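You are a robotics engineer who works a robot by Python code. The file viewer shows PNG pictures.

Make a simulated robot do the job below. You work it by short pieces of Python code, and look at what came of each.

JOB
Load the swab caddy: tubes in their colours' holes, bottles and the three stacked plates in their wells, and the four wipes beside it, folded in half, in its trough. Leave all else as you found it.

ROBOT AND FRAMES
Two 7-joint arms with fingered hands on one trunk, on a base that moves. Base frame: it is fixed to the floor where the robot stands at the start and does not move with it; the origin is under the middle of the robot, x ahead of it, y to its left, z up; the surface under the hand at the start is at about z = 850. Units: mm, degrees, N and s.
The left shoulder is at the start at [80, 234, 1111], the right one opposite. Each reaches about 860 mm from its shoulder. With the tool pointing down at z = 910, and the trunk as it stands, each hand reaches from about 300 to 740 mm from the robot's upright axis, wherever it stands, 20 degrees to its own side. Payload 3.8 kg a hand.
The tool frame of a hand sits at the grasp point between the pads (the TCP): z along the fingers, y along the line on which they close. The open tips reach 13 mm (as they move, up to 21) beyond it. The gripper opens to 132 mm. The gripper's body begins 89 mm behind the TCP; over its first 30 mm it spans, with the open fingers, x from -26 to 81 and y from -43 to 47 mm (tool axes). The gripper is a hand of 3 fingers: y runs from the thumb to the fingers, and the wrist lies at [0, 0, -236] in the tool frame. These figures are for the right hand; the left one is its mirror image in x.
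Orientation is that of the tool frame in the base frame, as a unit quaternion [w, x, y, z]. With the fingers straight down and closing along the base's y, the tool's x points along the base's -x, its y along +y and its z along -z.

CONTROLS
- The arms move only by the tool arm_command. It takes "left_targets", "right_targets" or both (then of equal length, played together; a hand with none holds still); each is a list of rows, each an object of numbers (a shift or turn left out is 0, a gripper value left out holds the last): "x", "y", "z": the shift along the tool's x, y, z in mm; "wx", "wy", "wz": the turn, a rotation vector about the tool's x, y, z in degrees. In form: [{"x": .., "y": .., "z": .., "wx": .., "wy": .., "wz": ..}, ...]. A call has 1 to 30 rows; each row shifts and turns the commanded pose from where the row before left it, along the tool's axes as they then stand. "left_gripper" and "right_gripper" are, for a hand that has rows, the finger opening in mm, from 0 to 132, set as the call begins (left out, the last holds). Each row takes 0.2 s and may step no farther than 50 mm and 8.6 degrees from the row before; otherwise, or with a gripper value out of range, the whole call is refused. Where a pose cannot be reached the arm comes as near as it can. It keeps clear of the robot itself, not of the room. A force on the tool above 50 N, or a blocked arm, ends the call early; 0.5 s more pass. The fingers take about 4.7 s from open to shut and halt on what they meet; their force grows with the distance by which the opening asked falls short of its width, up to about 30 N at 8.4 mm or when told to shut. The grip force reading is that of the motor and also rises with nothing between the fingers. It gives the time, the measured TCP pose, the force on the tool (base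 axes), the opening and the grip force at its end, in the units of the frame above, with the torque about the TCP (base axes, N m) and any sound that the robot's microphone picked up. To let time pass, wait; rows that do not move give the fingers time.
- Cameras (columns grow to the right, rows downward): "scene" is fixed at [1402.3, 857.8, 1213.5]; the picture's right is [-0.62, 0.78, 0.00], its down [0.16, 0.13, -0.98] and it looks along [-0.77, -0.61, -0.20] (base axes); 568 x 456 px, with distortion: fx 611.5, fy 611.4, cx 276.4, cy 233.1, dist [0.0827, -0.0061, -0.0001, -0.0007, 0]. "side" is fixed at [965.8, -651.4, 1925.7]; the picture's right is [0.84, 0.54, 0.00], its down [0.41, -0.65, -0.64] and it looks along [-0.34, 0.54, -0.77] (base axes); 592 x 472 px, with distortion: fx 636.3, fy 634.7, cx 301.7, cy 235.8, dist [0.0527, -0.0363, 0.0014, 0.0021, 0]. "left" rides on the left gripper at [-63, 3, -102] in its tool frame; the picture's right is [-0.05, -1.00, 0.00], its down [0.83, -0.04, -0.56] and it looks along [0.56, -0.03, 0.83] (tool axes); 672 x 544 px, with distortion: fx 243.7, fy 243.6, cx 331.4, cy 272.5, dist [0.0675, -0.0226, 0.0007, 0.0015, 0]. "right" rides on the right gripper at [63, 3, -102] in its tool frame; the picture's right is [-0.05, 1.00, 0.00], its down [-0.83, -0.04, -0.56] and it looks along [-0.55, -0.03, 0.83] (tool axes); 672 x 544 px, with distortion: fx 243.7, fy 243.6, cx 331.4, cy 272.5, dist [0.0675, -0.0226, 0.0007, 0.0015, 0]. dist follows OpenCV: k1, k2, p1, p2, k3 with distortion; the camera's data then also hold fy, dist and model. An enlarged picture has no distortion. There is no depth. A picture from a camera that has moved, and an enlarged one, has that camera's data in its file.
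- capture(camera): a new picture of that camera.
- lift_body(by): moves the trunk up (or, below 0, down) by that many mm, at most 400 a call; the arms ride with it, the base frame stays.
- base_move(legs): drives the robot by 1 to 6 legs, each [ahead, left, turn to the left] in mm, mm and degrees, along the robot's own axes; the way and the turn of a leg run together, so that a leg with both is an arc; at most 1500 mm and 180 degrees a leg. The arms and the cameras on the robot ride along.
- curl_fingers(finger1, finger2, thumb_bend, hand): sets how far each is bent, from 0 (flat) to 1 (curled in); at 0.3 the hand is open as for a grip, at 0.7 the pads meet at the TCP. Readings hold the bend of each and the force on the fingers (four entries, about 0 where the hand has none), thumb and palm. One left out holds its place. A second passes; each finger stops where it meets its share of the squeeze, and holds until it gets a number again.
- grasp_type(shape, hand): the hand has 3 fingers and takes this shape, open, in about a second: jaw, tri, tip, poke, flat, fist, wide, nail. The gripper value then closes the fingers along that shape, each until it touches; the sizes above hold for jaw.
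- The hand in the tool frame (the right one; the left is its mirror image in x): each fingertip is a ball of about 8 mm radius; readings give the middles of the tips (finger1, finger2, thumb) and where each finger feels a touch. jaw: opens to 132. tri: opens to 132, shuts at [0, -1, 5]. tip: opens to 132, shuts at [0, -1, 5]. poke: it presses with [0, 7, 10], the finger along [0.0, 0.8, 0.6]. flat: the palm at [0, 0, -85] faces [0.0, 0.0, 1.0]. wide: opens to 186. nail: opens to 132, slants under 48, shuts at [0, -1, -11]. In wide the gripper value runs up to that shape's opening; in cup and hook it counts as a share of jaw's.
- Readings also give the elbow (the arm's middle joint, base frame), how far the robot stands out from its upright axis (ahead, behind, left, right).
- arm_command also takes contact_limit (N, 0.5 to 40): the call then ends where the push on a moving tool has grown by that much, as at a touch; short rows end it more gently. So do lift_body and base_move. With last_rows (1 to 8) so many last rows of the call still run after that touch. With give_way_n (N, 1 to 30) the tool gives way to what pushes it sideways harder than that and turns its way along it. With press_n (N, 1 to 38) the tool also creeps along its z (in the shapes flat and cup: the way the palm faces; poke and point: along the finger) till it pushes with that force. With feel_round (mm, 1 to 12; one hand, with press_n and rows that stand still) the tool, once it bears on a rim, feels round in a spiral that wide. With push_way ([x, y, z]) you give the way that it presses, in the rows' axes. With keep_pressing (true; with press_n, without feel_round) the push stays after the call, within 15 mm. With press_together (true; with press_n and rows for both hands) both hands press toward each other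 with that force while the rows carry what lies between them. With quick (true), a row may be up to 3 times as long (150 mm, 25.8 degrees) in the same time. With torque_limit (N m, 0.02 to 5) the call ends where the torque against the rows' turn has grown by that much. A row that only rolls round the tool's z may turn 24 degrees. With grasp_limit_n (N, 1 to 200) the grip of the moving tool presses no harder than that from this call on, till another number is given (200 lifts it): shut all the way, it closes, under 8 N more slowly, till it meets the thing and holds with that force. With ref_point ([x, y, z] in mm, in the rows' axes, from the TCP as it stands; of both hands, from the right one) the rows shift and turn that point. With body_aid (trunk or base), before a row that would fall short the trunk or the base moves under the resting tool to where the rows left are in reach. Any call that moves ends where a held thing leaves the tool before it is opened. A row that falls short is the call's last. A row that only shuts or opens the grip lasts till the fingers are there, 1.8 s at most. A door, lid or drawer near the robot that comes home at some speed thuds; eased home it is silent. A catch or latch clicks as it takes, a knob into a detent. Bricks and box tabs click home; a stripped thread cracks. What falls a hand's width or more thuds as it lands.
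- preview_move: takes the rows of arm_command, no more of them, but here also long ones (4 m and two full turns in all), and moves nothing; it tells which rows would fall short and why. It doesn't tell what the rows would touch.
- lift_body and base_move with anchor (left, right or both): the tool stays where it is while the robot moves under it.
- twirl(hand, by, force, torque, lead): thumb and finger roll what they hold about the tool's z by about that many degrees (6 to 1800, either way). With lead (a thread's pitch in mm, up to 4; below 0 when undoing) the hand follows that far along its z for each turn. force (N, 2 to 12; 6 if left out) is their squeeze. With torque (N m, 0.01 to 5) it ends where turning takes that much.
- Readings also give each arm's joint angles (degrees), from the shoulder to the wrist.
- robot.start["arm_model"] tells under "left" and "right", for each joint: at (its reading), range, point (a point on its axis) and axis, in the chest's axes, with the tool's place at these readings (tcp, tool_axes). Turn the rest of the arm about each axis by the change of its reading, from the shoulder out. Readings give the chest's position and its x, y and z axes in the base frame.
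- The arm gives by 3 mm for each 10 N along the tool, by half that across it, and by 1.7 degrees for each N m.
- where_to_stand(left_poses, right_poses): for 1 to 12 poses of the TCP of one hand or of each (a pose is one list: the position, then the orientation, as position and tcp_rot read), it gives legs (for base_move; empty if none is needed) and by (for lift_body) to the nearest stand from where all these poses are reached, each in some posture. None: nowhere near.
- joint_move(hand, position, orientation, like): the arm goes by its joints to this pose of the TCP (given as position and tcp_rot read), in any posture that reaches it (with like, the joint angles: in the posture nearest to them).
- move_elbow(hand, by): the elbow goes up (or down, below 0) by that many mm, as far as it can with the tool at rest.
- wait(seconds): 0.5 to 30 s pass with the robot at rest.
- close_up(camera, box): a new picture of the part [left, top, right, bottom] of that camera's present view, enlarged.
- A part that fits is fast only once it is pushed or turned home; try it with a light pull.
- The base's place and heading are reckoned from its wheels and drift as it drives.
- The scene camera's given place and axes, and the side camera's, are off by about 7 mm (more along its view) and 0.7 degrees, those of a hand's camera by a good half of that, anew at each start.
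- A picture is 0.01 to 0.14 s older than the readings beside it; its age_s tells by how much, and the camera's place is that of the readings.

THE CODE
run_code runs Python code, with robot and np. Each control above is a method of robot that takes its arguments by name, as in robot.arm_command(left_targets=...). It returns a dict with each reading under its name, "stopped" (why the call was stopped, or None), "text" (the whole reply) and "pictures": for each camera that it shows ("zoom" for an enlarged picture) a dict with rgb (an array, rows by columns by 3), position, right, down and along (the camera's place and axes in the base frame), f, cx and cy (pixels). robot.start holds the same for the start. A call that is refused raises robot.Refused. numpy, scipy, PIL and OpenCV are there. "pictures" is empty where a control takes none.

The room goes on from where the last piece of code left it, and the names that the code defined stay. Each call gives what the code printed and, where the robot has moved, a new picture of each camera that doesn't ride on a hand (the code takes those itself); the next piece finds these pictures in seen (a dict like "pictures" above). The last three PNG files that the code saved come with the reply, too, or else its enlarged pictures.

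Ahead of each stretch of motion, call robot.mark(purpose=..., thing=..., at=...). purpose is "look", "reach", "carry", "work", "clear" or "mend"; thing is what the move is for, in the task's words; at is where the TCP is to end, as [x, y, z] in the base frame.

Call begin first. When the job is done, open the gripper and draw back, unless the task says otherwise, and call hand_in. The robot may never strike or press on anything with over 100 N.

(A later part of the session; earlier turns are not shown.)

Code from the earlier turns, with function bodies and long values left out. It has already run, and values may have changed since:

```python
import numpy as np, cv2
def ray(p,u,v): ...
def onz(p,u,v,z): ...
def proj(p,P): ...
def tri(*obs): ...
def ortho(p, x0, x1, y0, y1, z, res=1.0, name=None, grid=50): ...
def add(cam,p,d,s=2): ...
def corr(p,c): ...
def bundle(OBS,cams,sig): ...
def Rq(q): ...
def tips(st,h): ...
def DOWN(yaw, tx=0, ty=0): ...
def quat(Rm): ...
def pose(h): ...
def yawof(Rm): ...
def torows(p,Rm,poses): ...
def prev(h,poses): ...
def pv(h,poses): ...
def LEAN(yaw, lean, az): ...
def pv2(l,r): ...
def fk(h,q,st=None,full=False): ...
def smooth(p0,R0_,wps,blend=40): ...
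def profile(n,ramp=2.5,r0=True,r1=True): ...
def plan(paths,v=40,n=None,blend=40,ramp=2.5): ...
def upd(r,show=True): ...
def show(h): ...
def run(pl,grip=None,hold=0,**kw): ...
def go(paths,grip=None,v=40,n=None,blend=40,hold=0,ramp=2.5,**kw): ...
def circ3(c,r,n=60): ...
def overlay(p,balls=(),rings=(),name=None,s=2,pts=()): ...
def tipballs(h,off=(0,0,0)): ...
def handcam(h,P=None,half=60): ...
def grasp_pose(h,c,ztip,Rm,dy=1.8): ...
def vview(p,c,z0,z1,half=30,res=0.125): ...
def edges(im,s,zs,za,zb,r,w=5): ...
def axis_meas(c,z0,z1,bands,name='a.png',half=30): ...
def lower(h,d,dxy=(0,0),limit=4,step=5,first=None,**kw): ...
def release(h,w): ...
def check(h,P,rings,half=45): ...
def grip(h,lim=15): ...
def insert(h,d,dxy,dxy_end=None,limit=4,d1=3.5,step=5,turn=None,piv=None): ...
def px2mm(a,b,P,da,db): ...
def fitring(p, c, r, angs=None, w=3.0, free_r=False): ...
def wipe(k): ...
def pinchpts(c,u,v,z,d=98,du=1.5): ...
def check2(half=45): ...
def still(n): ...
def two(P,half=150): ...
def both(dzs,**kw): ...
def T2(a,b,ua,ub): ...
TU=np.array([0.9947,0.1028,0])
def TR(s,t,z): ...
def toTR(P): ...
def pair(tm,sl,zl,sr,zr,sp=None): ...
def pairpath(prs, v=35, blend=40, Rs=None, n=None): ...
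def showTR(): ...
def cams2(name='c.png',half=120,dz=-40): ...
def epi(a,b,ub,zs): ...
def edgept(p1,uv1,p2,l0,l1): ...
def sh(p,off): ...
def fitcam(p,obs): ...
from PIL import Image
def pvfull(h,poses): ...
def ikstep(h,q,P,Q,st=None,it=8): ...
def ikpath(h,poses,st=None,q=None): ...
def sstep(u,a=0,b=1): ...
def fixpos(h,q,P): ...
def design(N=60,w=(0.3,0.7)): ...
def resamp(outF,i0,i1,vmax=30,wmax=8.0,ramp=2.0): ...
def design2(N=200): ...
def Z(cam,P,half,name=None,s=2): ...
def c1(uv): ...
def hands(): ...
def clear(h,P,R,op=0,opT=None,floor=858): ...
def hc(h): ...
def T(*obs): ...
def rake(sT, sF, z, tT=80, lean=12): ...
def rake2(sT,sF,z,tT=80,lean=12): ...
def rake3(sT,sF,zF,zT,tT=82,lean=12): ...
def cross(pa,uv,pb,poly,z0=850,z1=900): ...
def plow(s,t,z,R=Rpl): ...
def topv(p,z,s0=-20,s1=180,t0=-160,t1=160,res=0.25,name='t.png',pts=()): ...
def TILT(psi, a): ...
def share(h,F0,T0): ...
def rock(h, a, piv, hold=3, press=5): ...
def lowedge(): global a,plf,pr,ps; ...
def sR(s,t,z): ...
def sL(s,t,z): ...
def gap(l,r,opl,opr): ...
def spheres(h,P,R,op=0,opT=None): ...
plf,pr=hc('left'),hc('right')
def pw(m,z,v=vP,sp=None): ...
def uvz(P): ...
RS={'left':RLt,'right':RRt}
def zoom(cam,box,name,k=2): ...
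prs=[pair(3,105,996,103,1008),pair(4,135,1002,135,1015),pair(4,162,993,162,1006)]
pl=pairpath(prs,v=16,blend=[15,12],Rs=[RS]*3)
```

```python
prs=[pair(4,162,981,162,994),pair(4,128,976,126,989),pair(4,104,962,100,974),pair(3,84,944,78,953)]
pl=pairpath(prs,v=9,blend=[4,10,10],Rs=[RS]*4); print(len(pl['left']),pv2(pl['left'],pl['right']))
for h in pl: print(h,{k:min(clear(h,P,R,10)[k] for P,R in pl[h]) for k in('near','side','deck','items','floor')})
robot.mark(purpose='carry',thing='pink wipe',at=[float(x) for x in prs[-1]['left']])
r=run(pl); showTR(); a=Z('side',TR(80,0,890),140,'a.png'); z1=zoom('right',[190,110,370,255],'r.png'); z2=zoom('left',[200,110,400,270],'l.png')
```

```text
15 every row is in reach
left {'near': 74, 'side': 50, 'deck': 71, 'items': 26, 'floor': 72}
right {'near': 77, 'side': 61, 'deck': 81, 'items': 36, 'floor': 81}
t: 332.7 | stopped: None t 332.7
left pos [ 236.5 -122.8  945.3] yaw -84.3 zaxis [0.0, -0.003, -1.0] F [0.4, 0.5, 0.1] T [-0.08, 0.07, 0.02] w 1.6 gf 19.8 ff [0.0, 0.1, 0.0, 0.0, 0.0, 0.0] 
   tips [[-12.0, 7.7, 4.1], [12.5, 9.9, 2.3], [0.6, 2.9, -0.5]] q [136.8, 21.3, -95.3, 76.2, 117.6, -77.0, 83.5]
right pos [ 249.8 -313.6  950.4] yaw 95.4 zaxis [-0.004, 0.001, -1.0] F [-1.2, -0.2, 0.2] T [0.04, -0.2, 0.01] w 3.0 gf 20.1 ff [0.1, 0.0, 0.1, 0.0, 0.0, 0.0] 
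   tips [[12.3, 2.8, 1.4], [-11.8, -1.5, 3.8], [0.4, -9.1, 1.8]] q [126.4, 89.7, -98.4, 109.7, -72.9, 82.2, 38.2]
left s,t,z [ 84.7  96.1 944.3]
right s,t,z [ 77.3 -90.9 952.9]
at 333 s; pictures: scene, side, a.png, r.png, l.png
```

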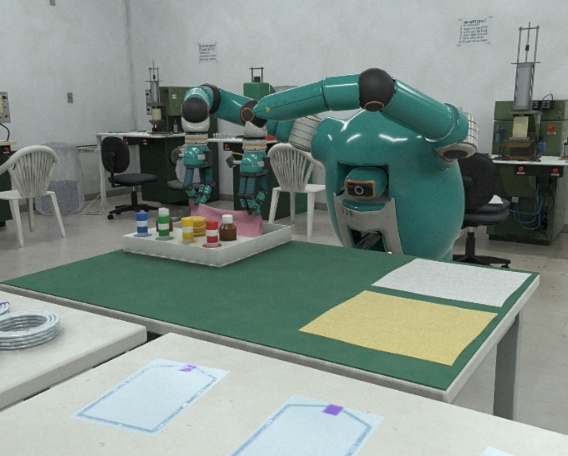

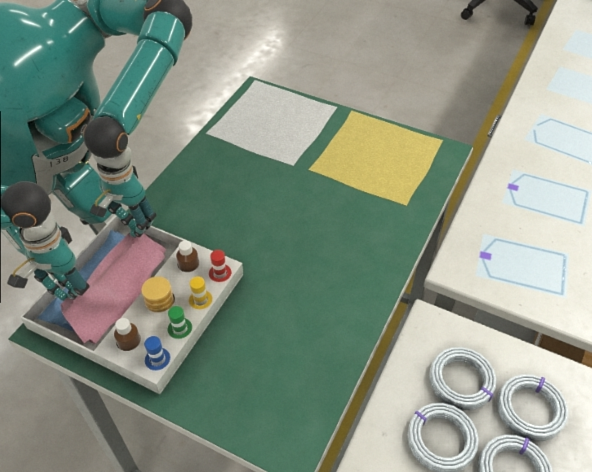

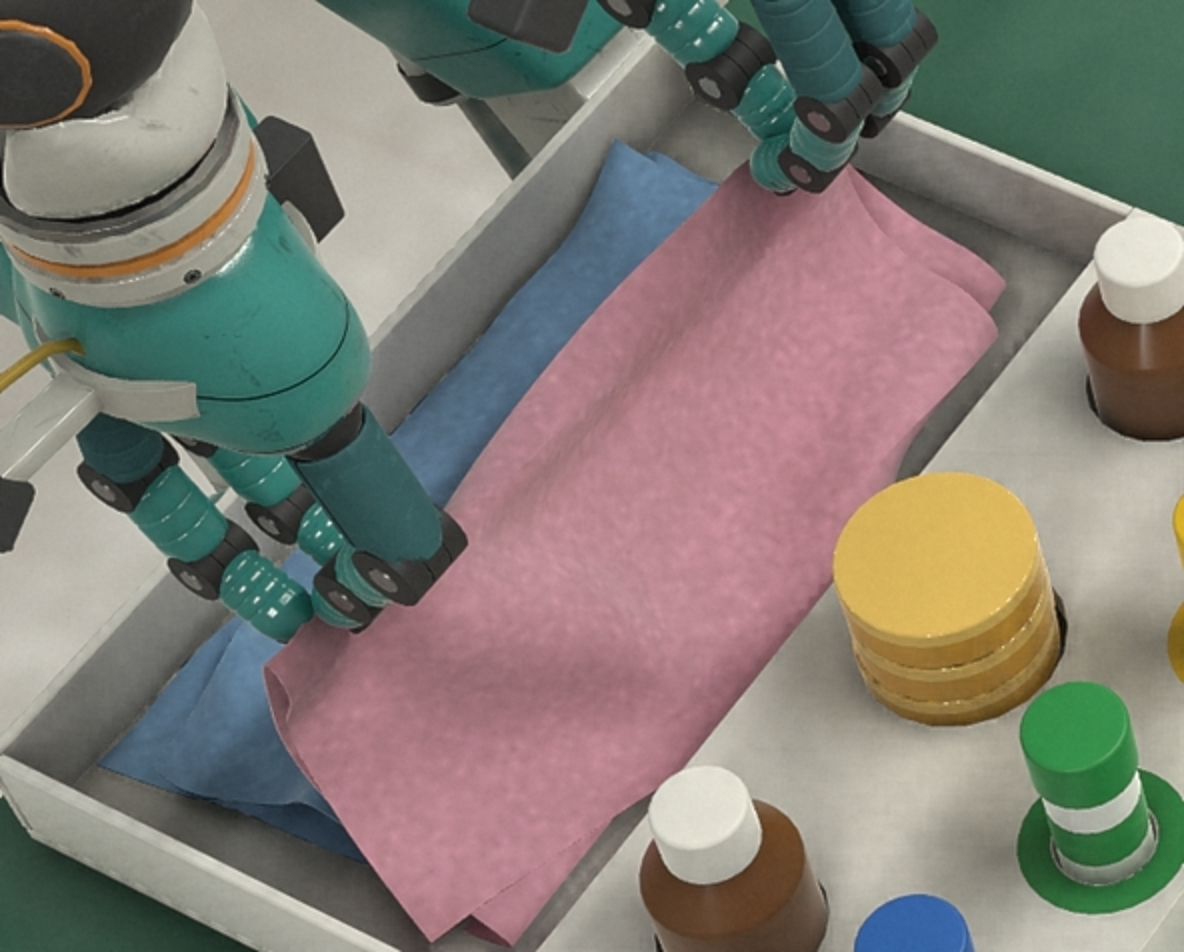

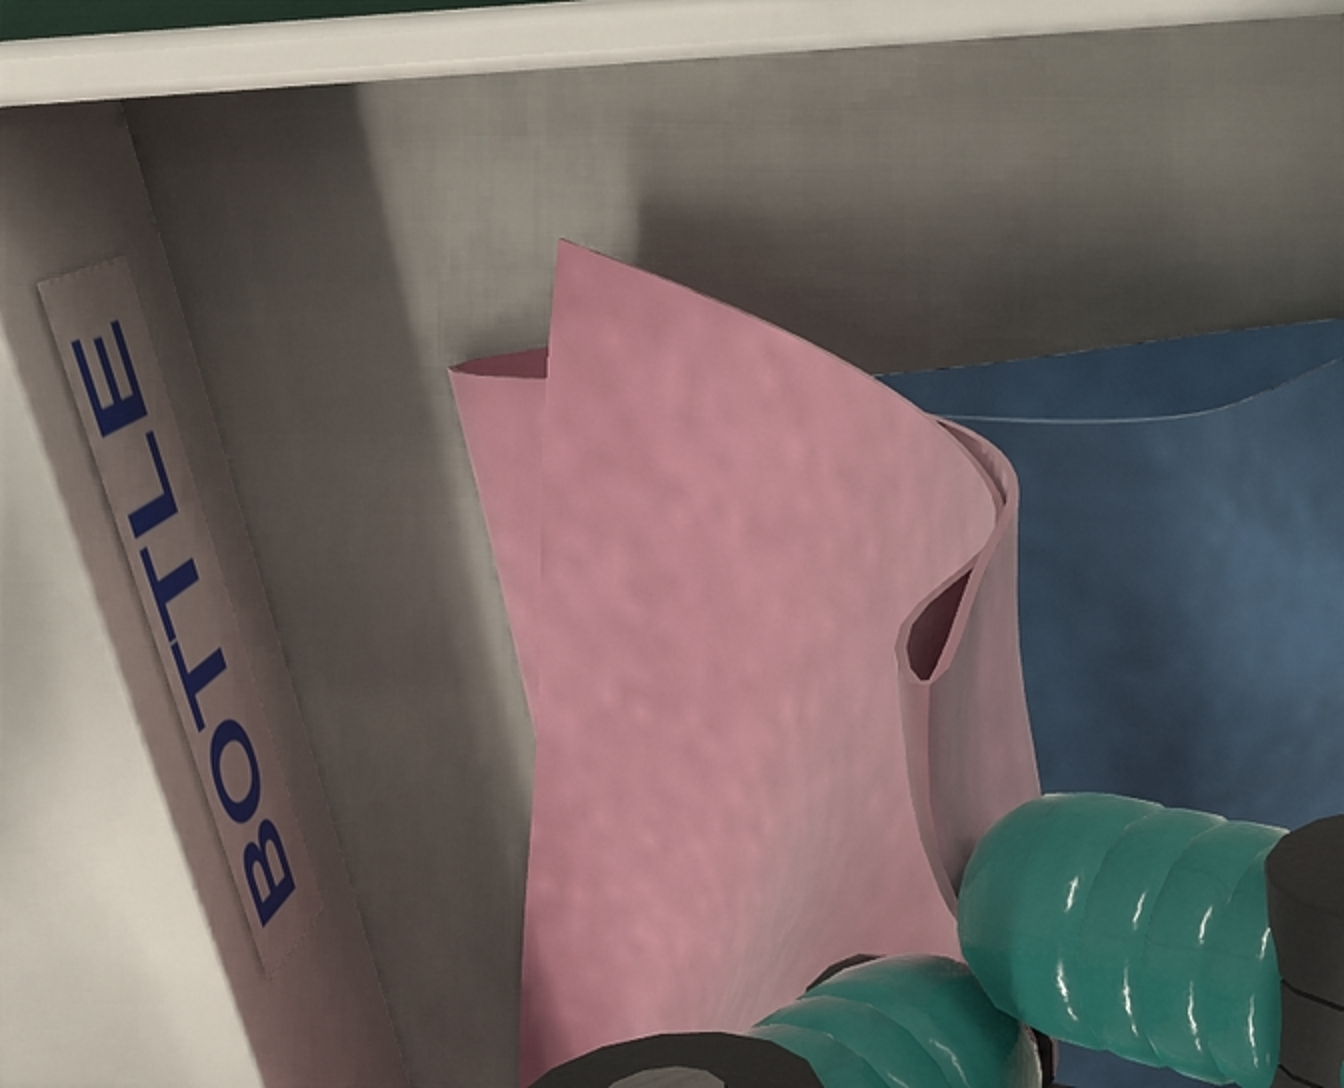

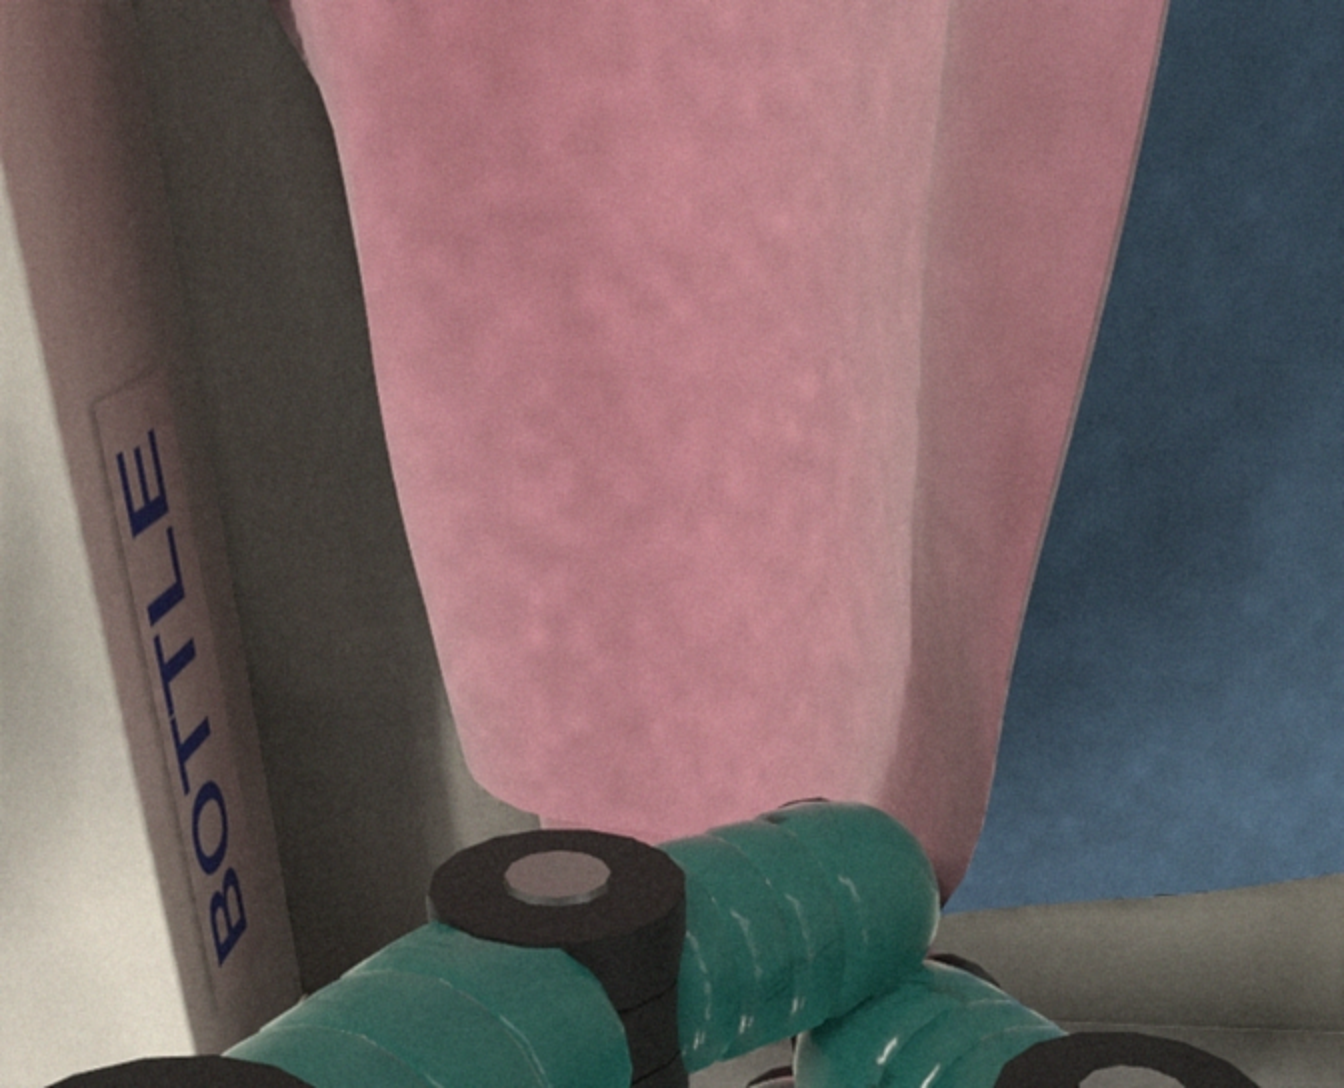

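```python
for s_,z_ in ((30,892),(34,888),(38,886),(30,896),(26,898)):
    q=pair(3,s_,z_,s_,z_)
    print(s_,z_,[(h,op,clear(h,q[h],RS[h],op)['near']) for h in q for op in(10,26)])
```

```text
30 892 [('left', 10, 0), ('left', 26, -3), ('right', 10, 0), ('right', 26, -3)]
34 888 [('left', 10, -1), ('left', 26, -5), ('right', 10, -1), ('right', 26, -5)]
38 886 [('left', 10, 2), ('left', 26, -4), ('right', 10, 2), ('right', 26, -4)]
30 896 [('left', 10, 3), ('left', 26, -1), ('right', 10, 3), ('right', 26, -1)]
26 898 [('left', 10, 3), ('left', 26, -1), ('right', 10, 3), ('right', 26, -1)]
at 333 s; pictures: none, as the robot has not moved
```

```python
azN=np.degrees(np.arctan2(-TU[1],-TU[0]))
RF={'left':LEAN(275.8,6,azN),'right':LEAN(95.8,6,azN)}
prs=[pair(3,58,920,52,924),pair(3,33,896,29,897)]
pl=pairpath(prs,v=10,blend=10,Rs=[RS,RF]); print(len(pl['left']),pv2(pl['left'],pl['right']))
for h in pl: print(h,{k:min(clear(h,P,R,10)[k] for P,R in pl[h]) for k in('near','side','deck','items','floor')},clear(h,*pl[h][-1],25))
robot.mark(purpose='carry',thing='pink wipe',at=[float(x) for x in prs[-1]['left']])
r=run(pl); showTR(); lowedge()
```

```text
10 every row is in reach
left {'near': 7, 'side': 26, 'deck': 70, 'items': 62, 'floor': 23} {'near': 3, 'side': 26, 'deck': 80, 'items': 90, 'floor': 22}
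right {'near': 6, 'side': 33, 'deck': 81, 'items': 72, 'floor': 24} {'near': 2, 'side': 33, 'deck': 84, 'items': 95, 'floor': 23}
t: 335.1 | stopped: None t 335.1
left pos [ 185.4 -126.4  896.5] yaw -84.2 zaxis [-0.102, -0.005, -0.995] F [0.2, 0.2, 0.6] T [-0.03, -0.01, 0.02] w 1.6 gf 20.1 ff [0.0, 0.1, 0.1, 0.1, 0.0, 0.1] 
   tips [[-12.0, 7.7, 4.1], [12.5, 9.9, 2.3], [0.6, 2.9, -0.5]] q [132.5, 20.3, -95.2, 83.2, 117.5, -73.0, 89.1]
right pos [ 202.2 -318.1  895.2] yaw 96.0 zaxis [-0.1, -0.012, -0.995] F [-1.1, -0.4, -0.1] T [0.06, -0.19, 0.0] w 3.0 gf 20.1 ff [0.0, 0.0, 0.1, 0.0, 0.0, 0.1] 
   tips [[12.3, 2.8, 1.4], [-11.8, -1.5, 3.8], [0.4, -9.1, 1.8]] q [122.5, 91.6, -103.1, 116.7, -74.6, 78.4, 40.2]
left s,t,z [ 33.5  97.8 895.5]
right s,t,z [ 29.5 -90.5 897.7]
at 335 s; pictures: scene, side, a.png, l.png, r.png
```

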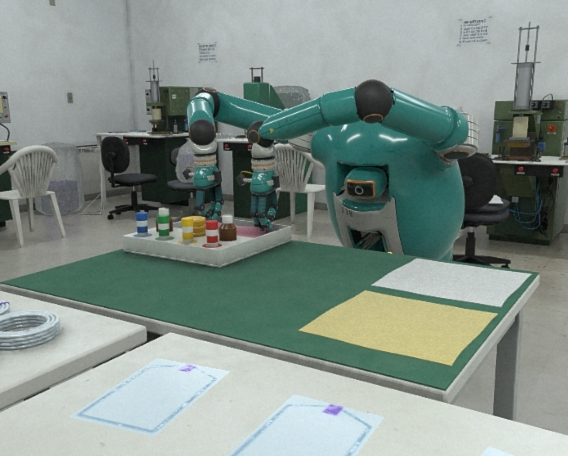

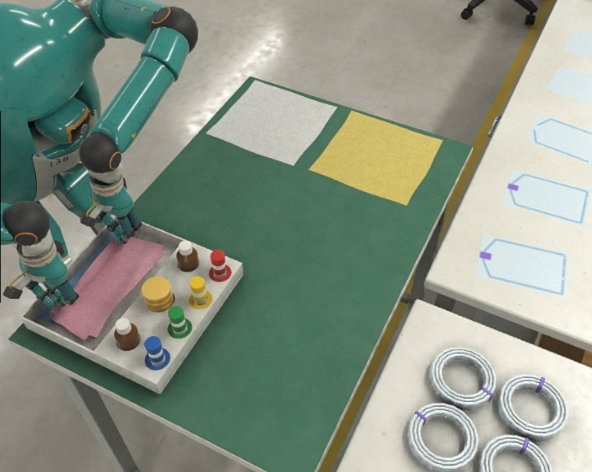

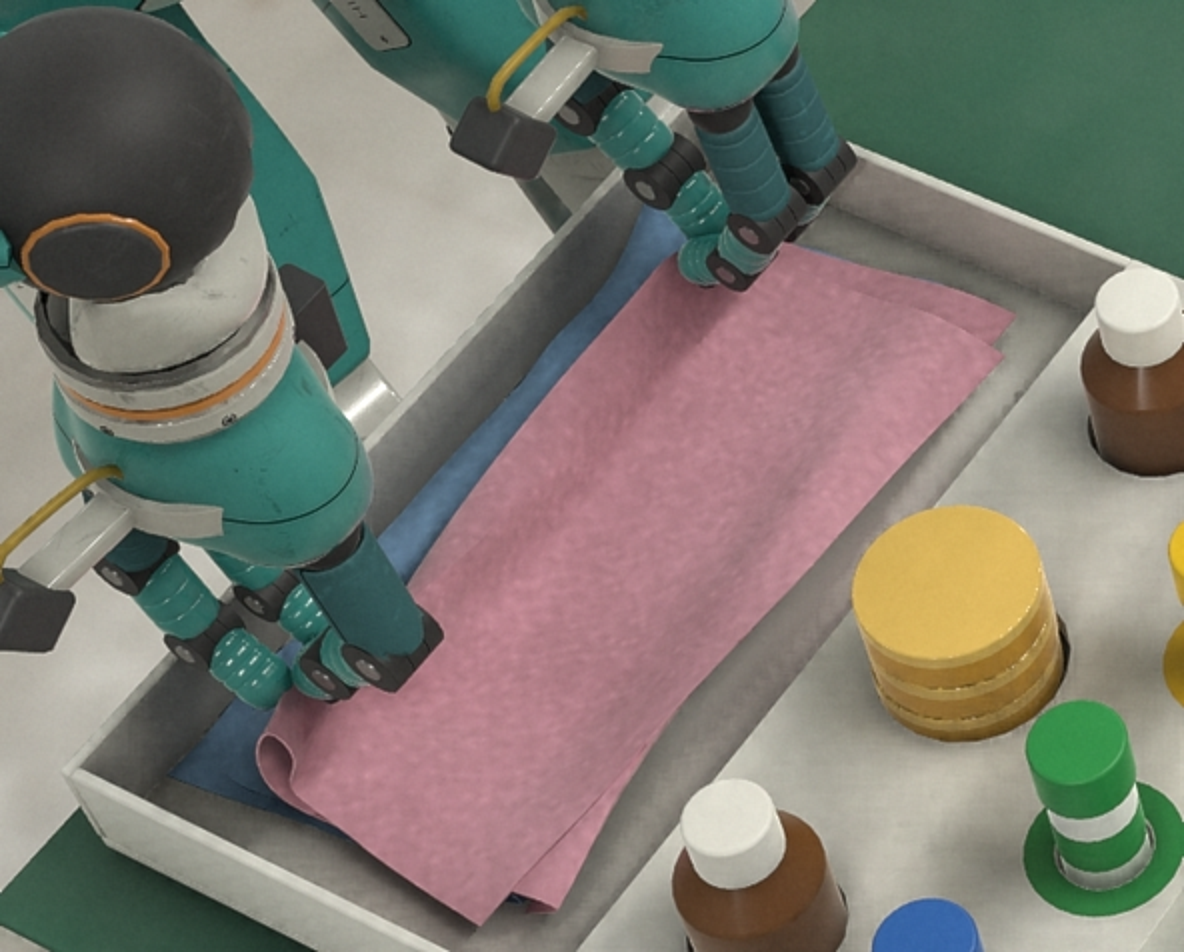

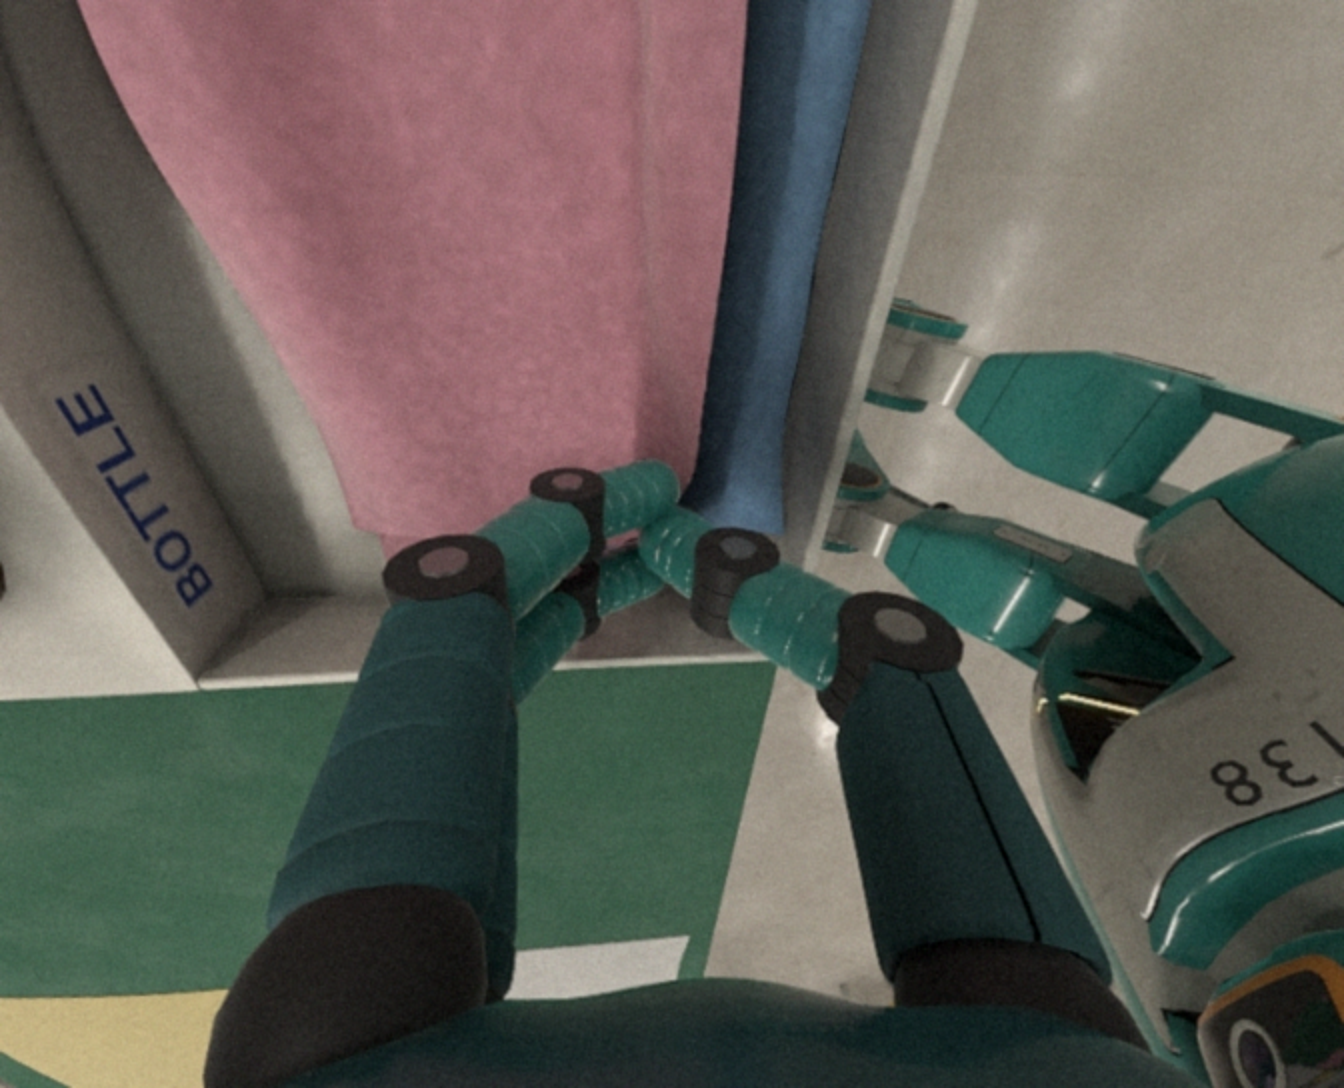

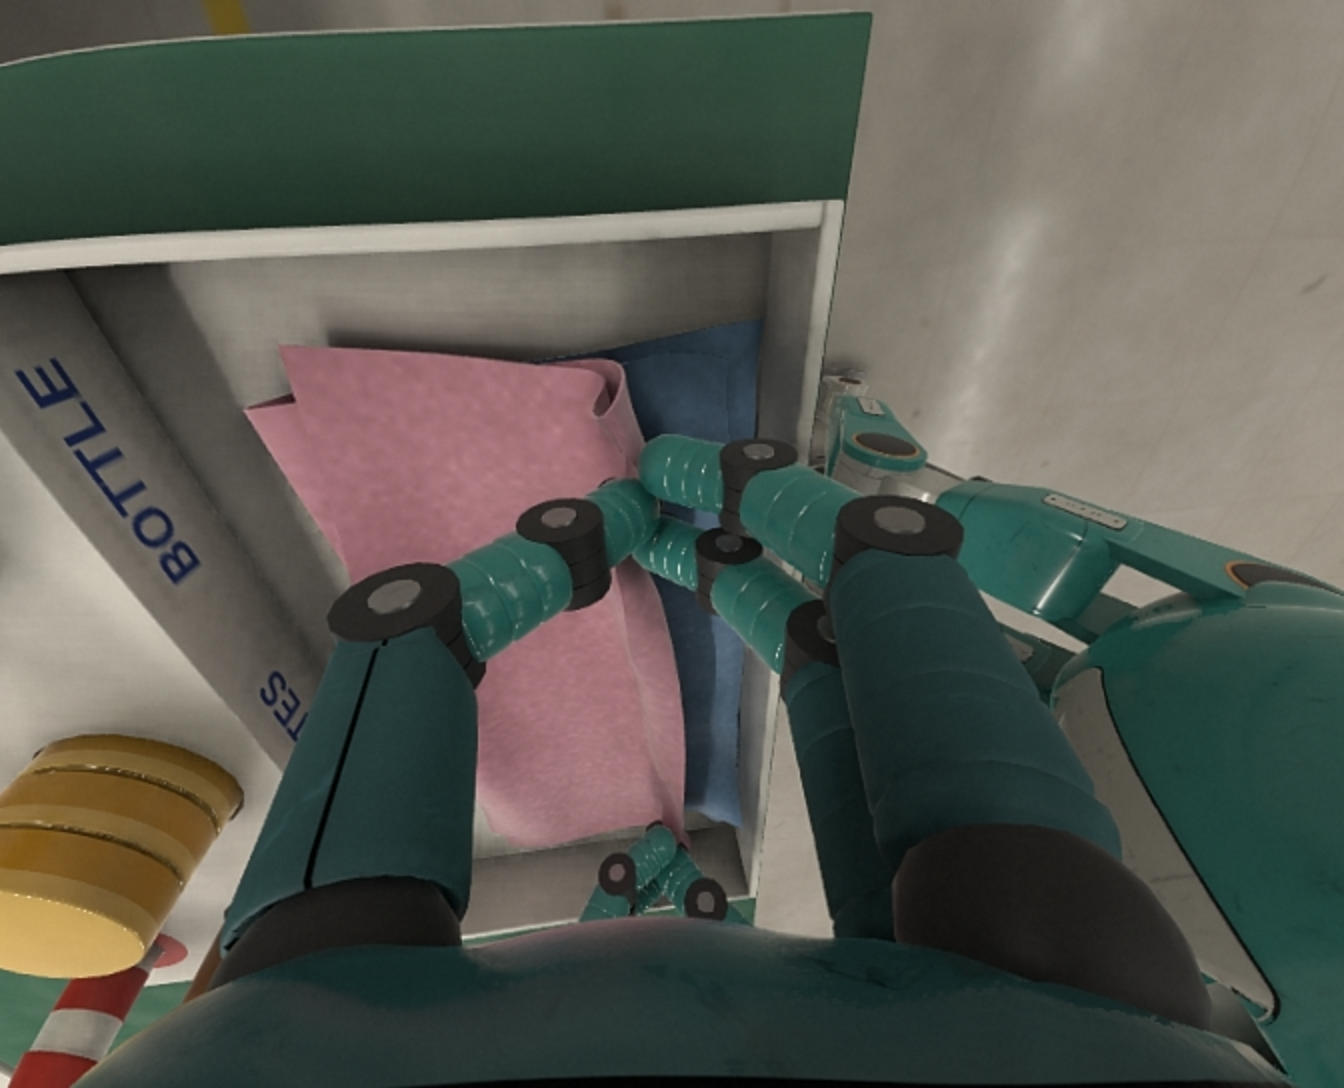

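```python
prs=[pair(3,31,899,27,900),pair(3,23,909,19,910),pair(3,23,935,19,935)]
pl=pairpath(prs,v=6,blend=[2,6],Rs=[RF]*3); print(len(pl['left']),pv2(pl['left'],pl['right']))
for h in pl: print(h,[clear(h,P,R,25)['near'] for P,R in pl[h]])
if min(clear(h,P,R,25)['near'] for h in pl for P,R in pl[h])>=1:
    robot.mark(purpose='clear',thing='pink wipe',at=[float(x) for x in prs[-1]['left']])
    r=upd(robot.arm_command(left_targets=still(1),right_targets=still(1),left_gripper=16,right_gripper=16))
    r=run(pl); showTR(); lowedge()
```

```text
10 every row is in reach
left [4, 5, 5, 6, 11, 16, 21, 26, 30, 31]
right [3, 3, 3, 6, 10, 15, 21, 26, 29, 31]
t: 336.1 | stopped: None t 336.1
t: 338.4 | stopped: None t 338.4
left pos [ 174.5 -128.1  936.1] yaw -84.0 zaxis [-0.103, -0.012, -0.995] F [0.4, 0.5, 0.4] T [-0.07, 0.06, 0.01] w 15.9 gf 0.0 ff [0.1, 0.0, 0.1, 0.1, 0.0, 0.0] 
   tips [[-12.2, 16.4, 4.6], [11.5, 16.3, 5.0], [0.5, -17.0, 3.5]] q [136.2, 22.0, -93.1, 84.7, 120.7, -75.2, 90.2]
right pos [ 191.6 -319.4  932. ] yaw 95.7 zaxis [-0.104, -0.008, -0.995] F [-1.0, -0.5, -0.2] T [0.09, -0.16, 0.0] w 16.3 gf 0.1 ff [0.1, 0.0, 0.0, 0.0, 0.1, 0.0] 
   tips [[11.5, 16.7, 4.7], [-11.4, 16.1, 5.1], [0.0, -17.6, 4.3]] q [126.9, 94.4, -101.6, 118.0, -71.2, 83.5, 40.2]
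left s,t,z [ 22.5  97.2 935.1]
right s,t,z [ 18.8 -90.7 934.5]
at 338 s; pictures: scene, side, a.png, l.png, r.png
```

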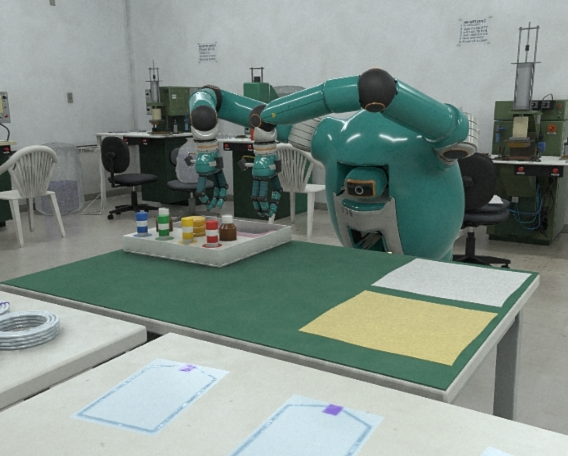

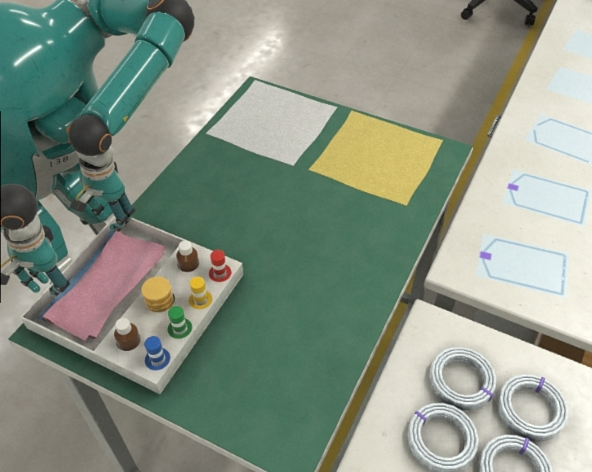

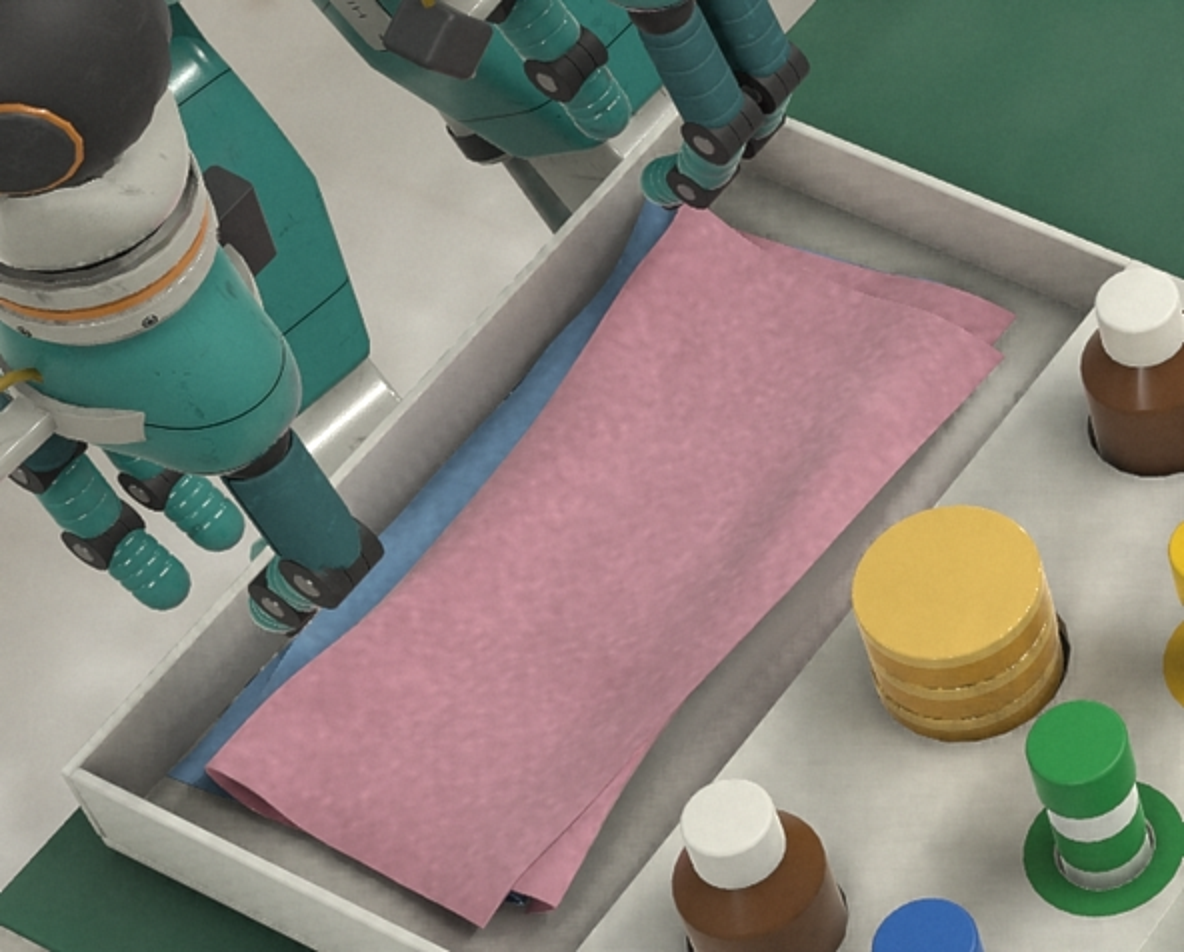

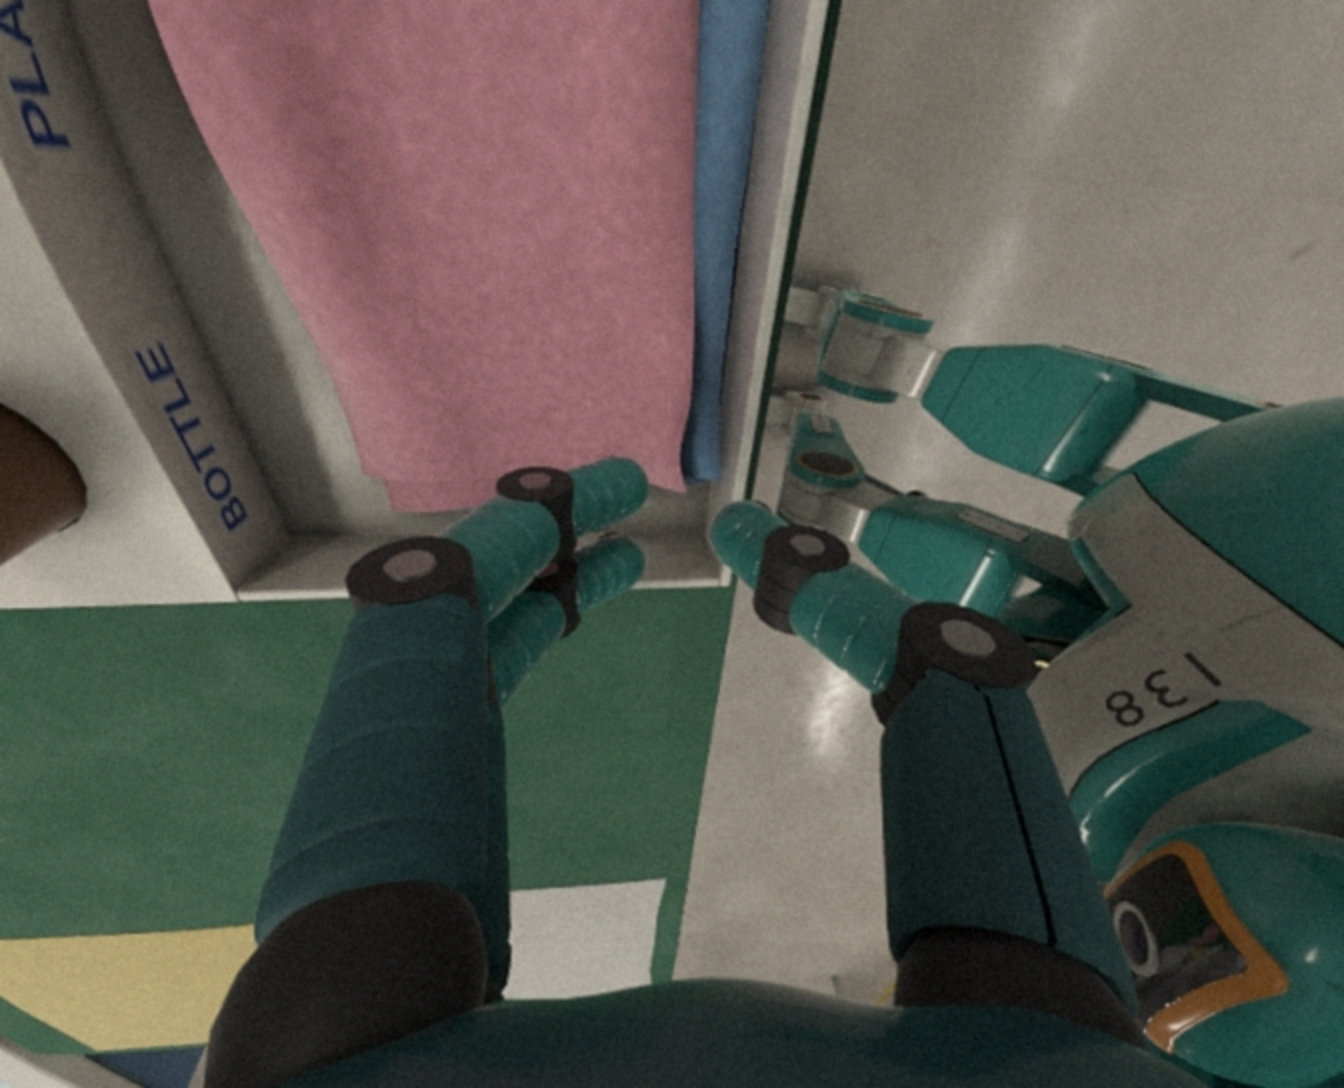

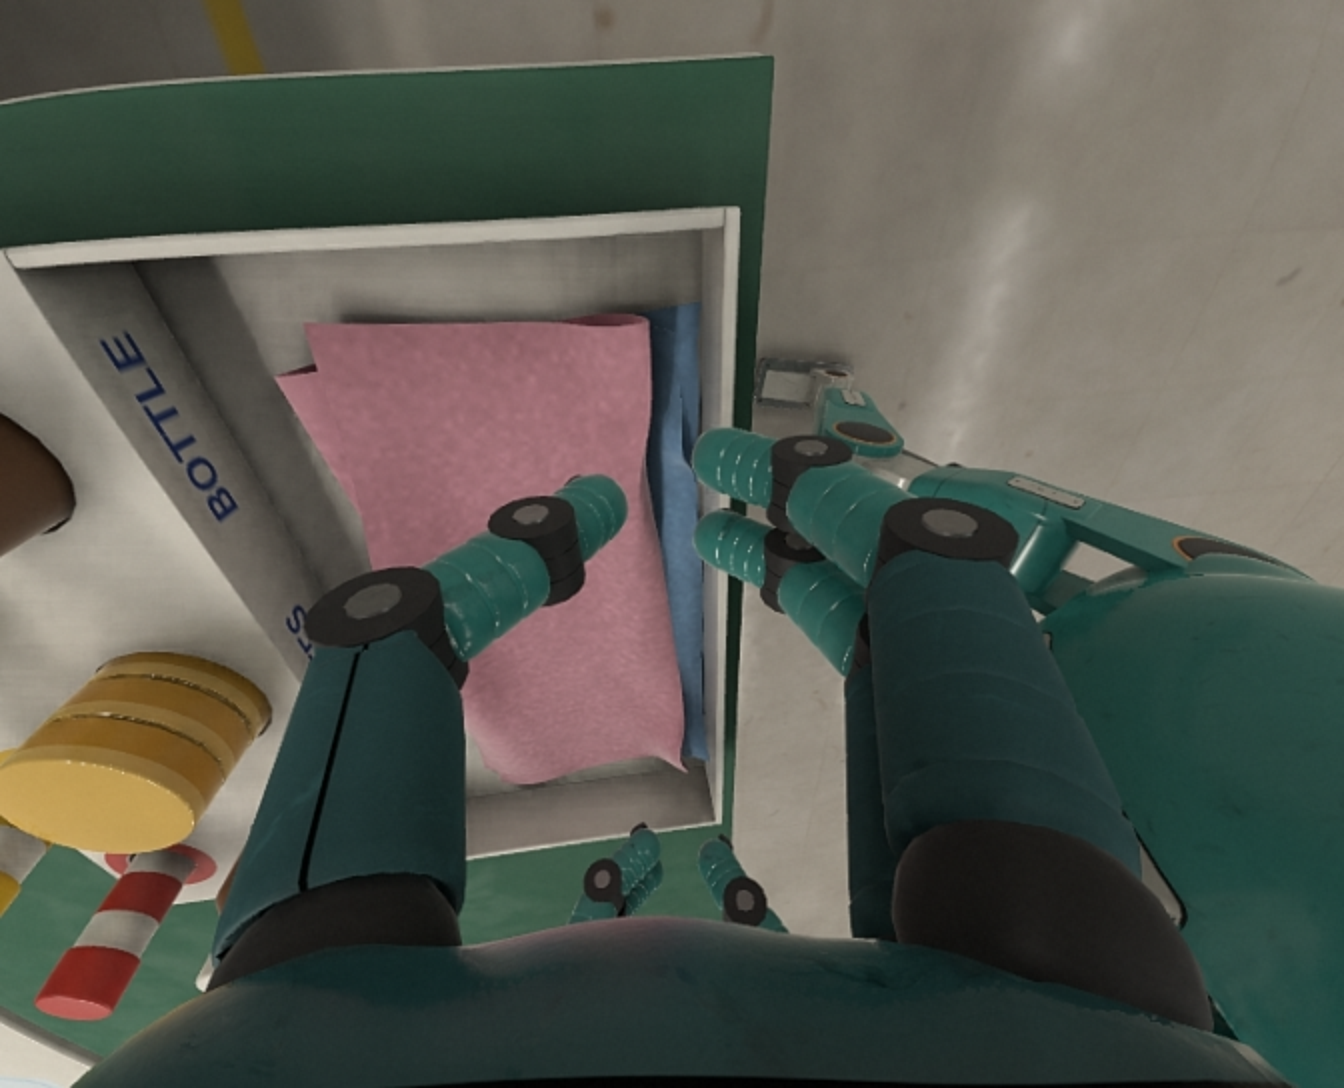

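```python
for nm,ua,p,ub in (('topR',(482,927),pr,(306,324)),('botR',(556,908),pr,(277,377)),('topL',(1002,357),plf,(365,470)),('botL',(1016,316),plf,(392,511)),('foldR',(208,771),pr,(648,319)),('foldL',(692,203),plf,(684,492))):
    print(nm,end=' '); T((a,ua),(p,ub))
b=Z('side',TR(120,-115,865),35,'b.png'); z1=zoom('right',[120,140,220,220],'r.png')
```

```text
topR botR topL botL foldR foldL
at 338 s; pictures: b.png, r.png
```

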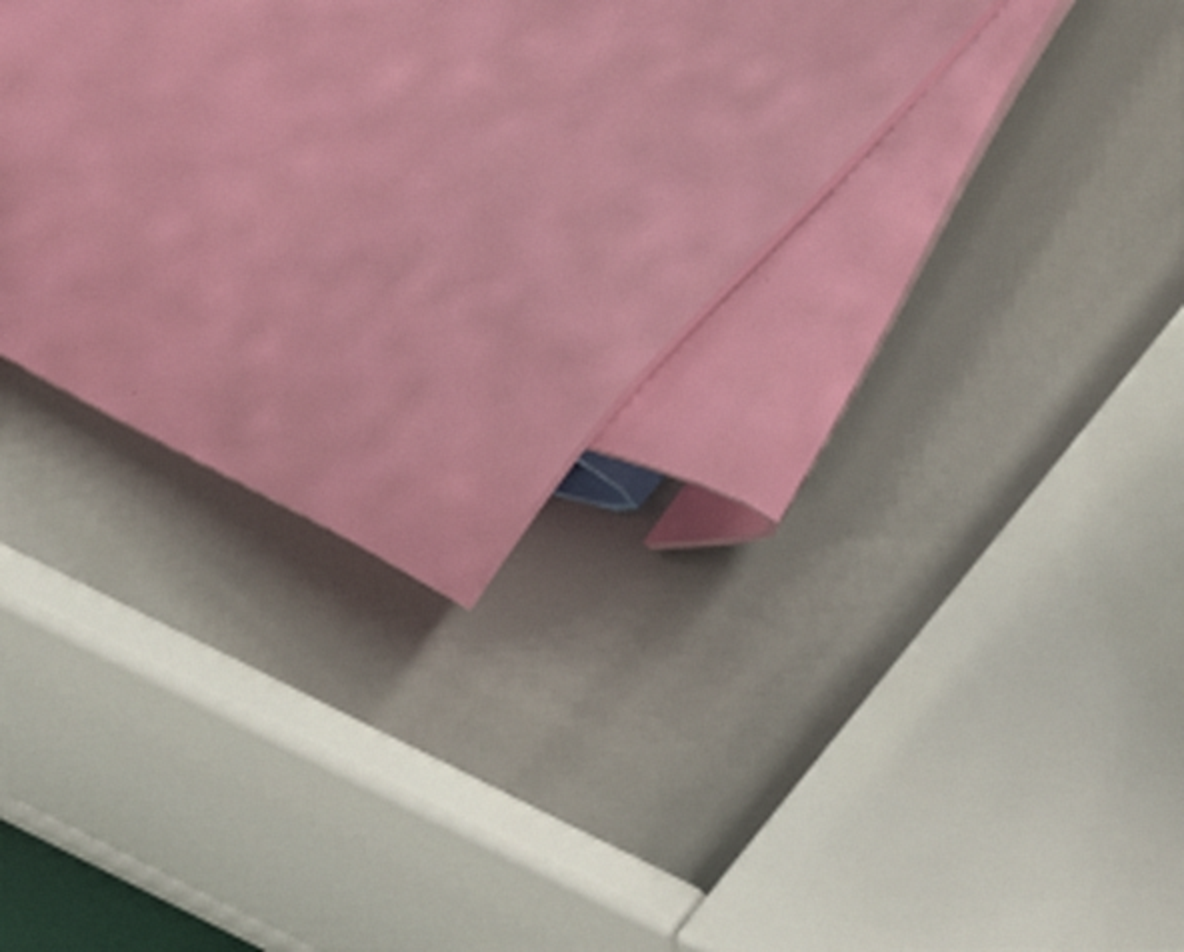

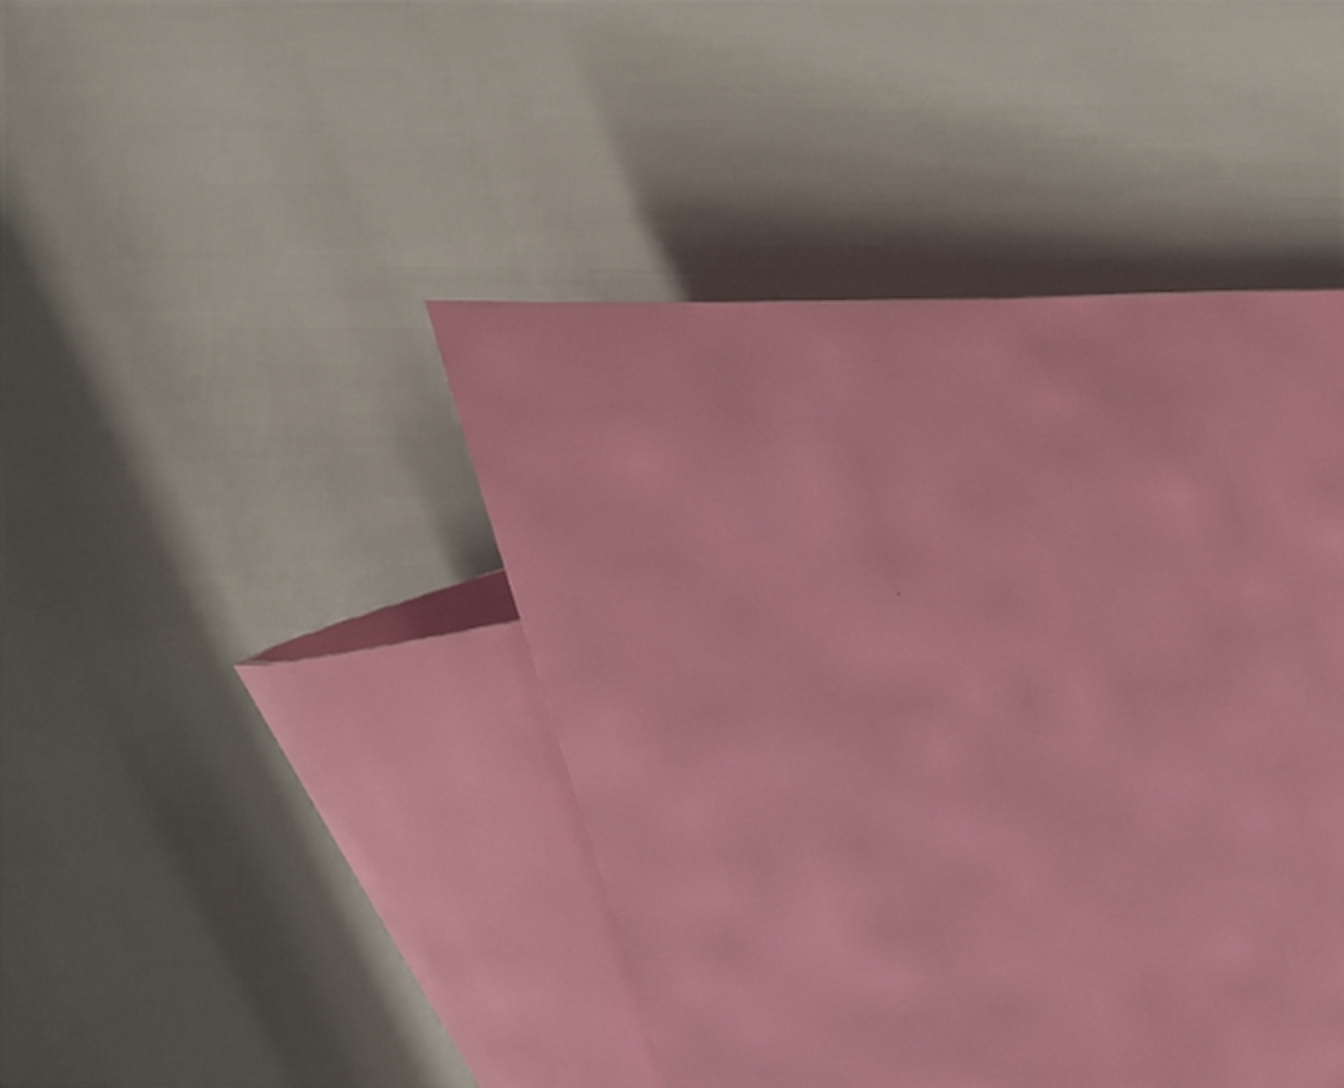

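```python
for nm,ua,p,ub in (('topR',(482,927),pr,(306,324)),('botR',(556,908),pr,(277,377)),('topL',(1002,357),plf,(365,470)),('botL',(1016,316),plf,(392,511)),('foldR',(208,771),pr,(648,319)),('foldL',(692,203),plf,(684,492))):
    print(nm,T((a,ua),(p,ub)))
```

```text
topR (array([ 117.1, -128. ,  863.9]), [2.0, 2.0])
botR (array([ 132.3, -113.5,  863.7]), [2.0, 2.0])
topL (array([126.9, 119.9, 855. ]), [0.5, 0.5])
botL (array([121.4, 136.5, 855.6]), [1.2, 1.2])
foldR (array([  15. , -124.1,  869.8]), [2.2, 2.2])
foldL (array([  7.2, 121.3, 867.9]), [1.1, 1.1])
at 338 s; pictures: none, as the robot has not moved
```

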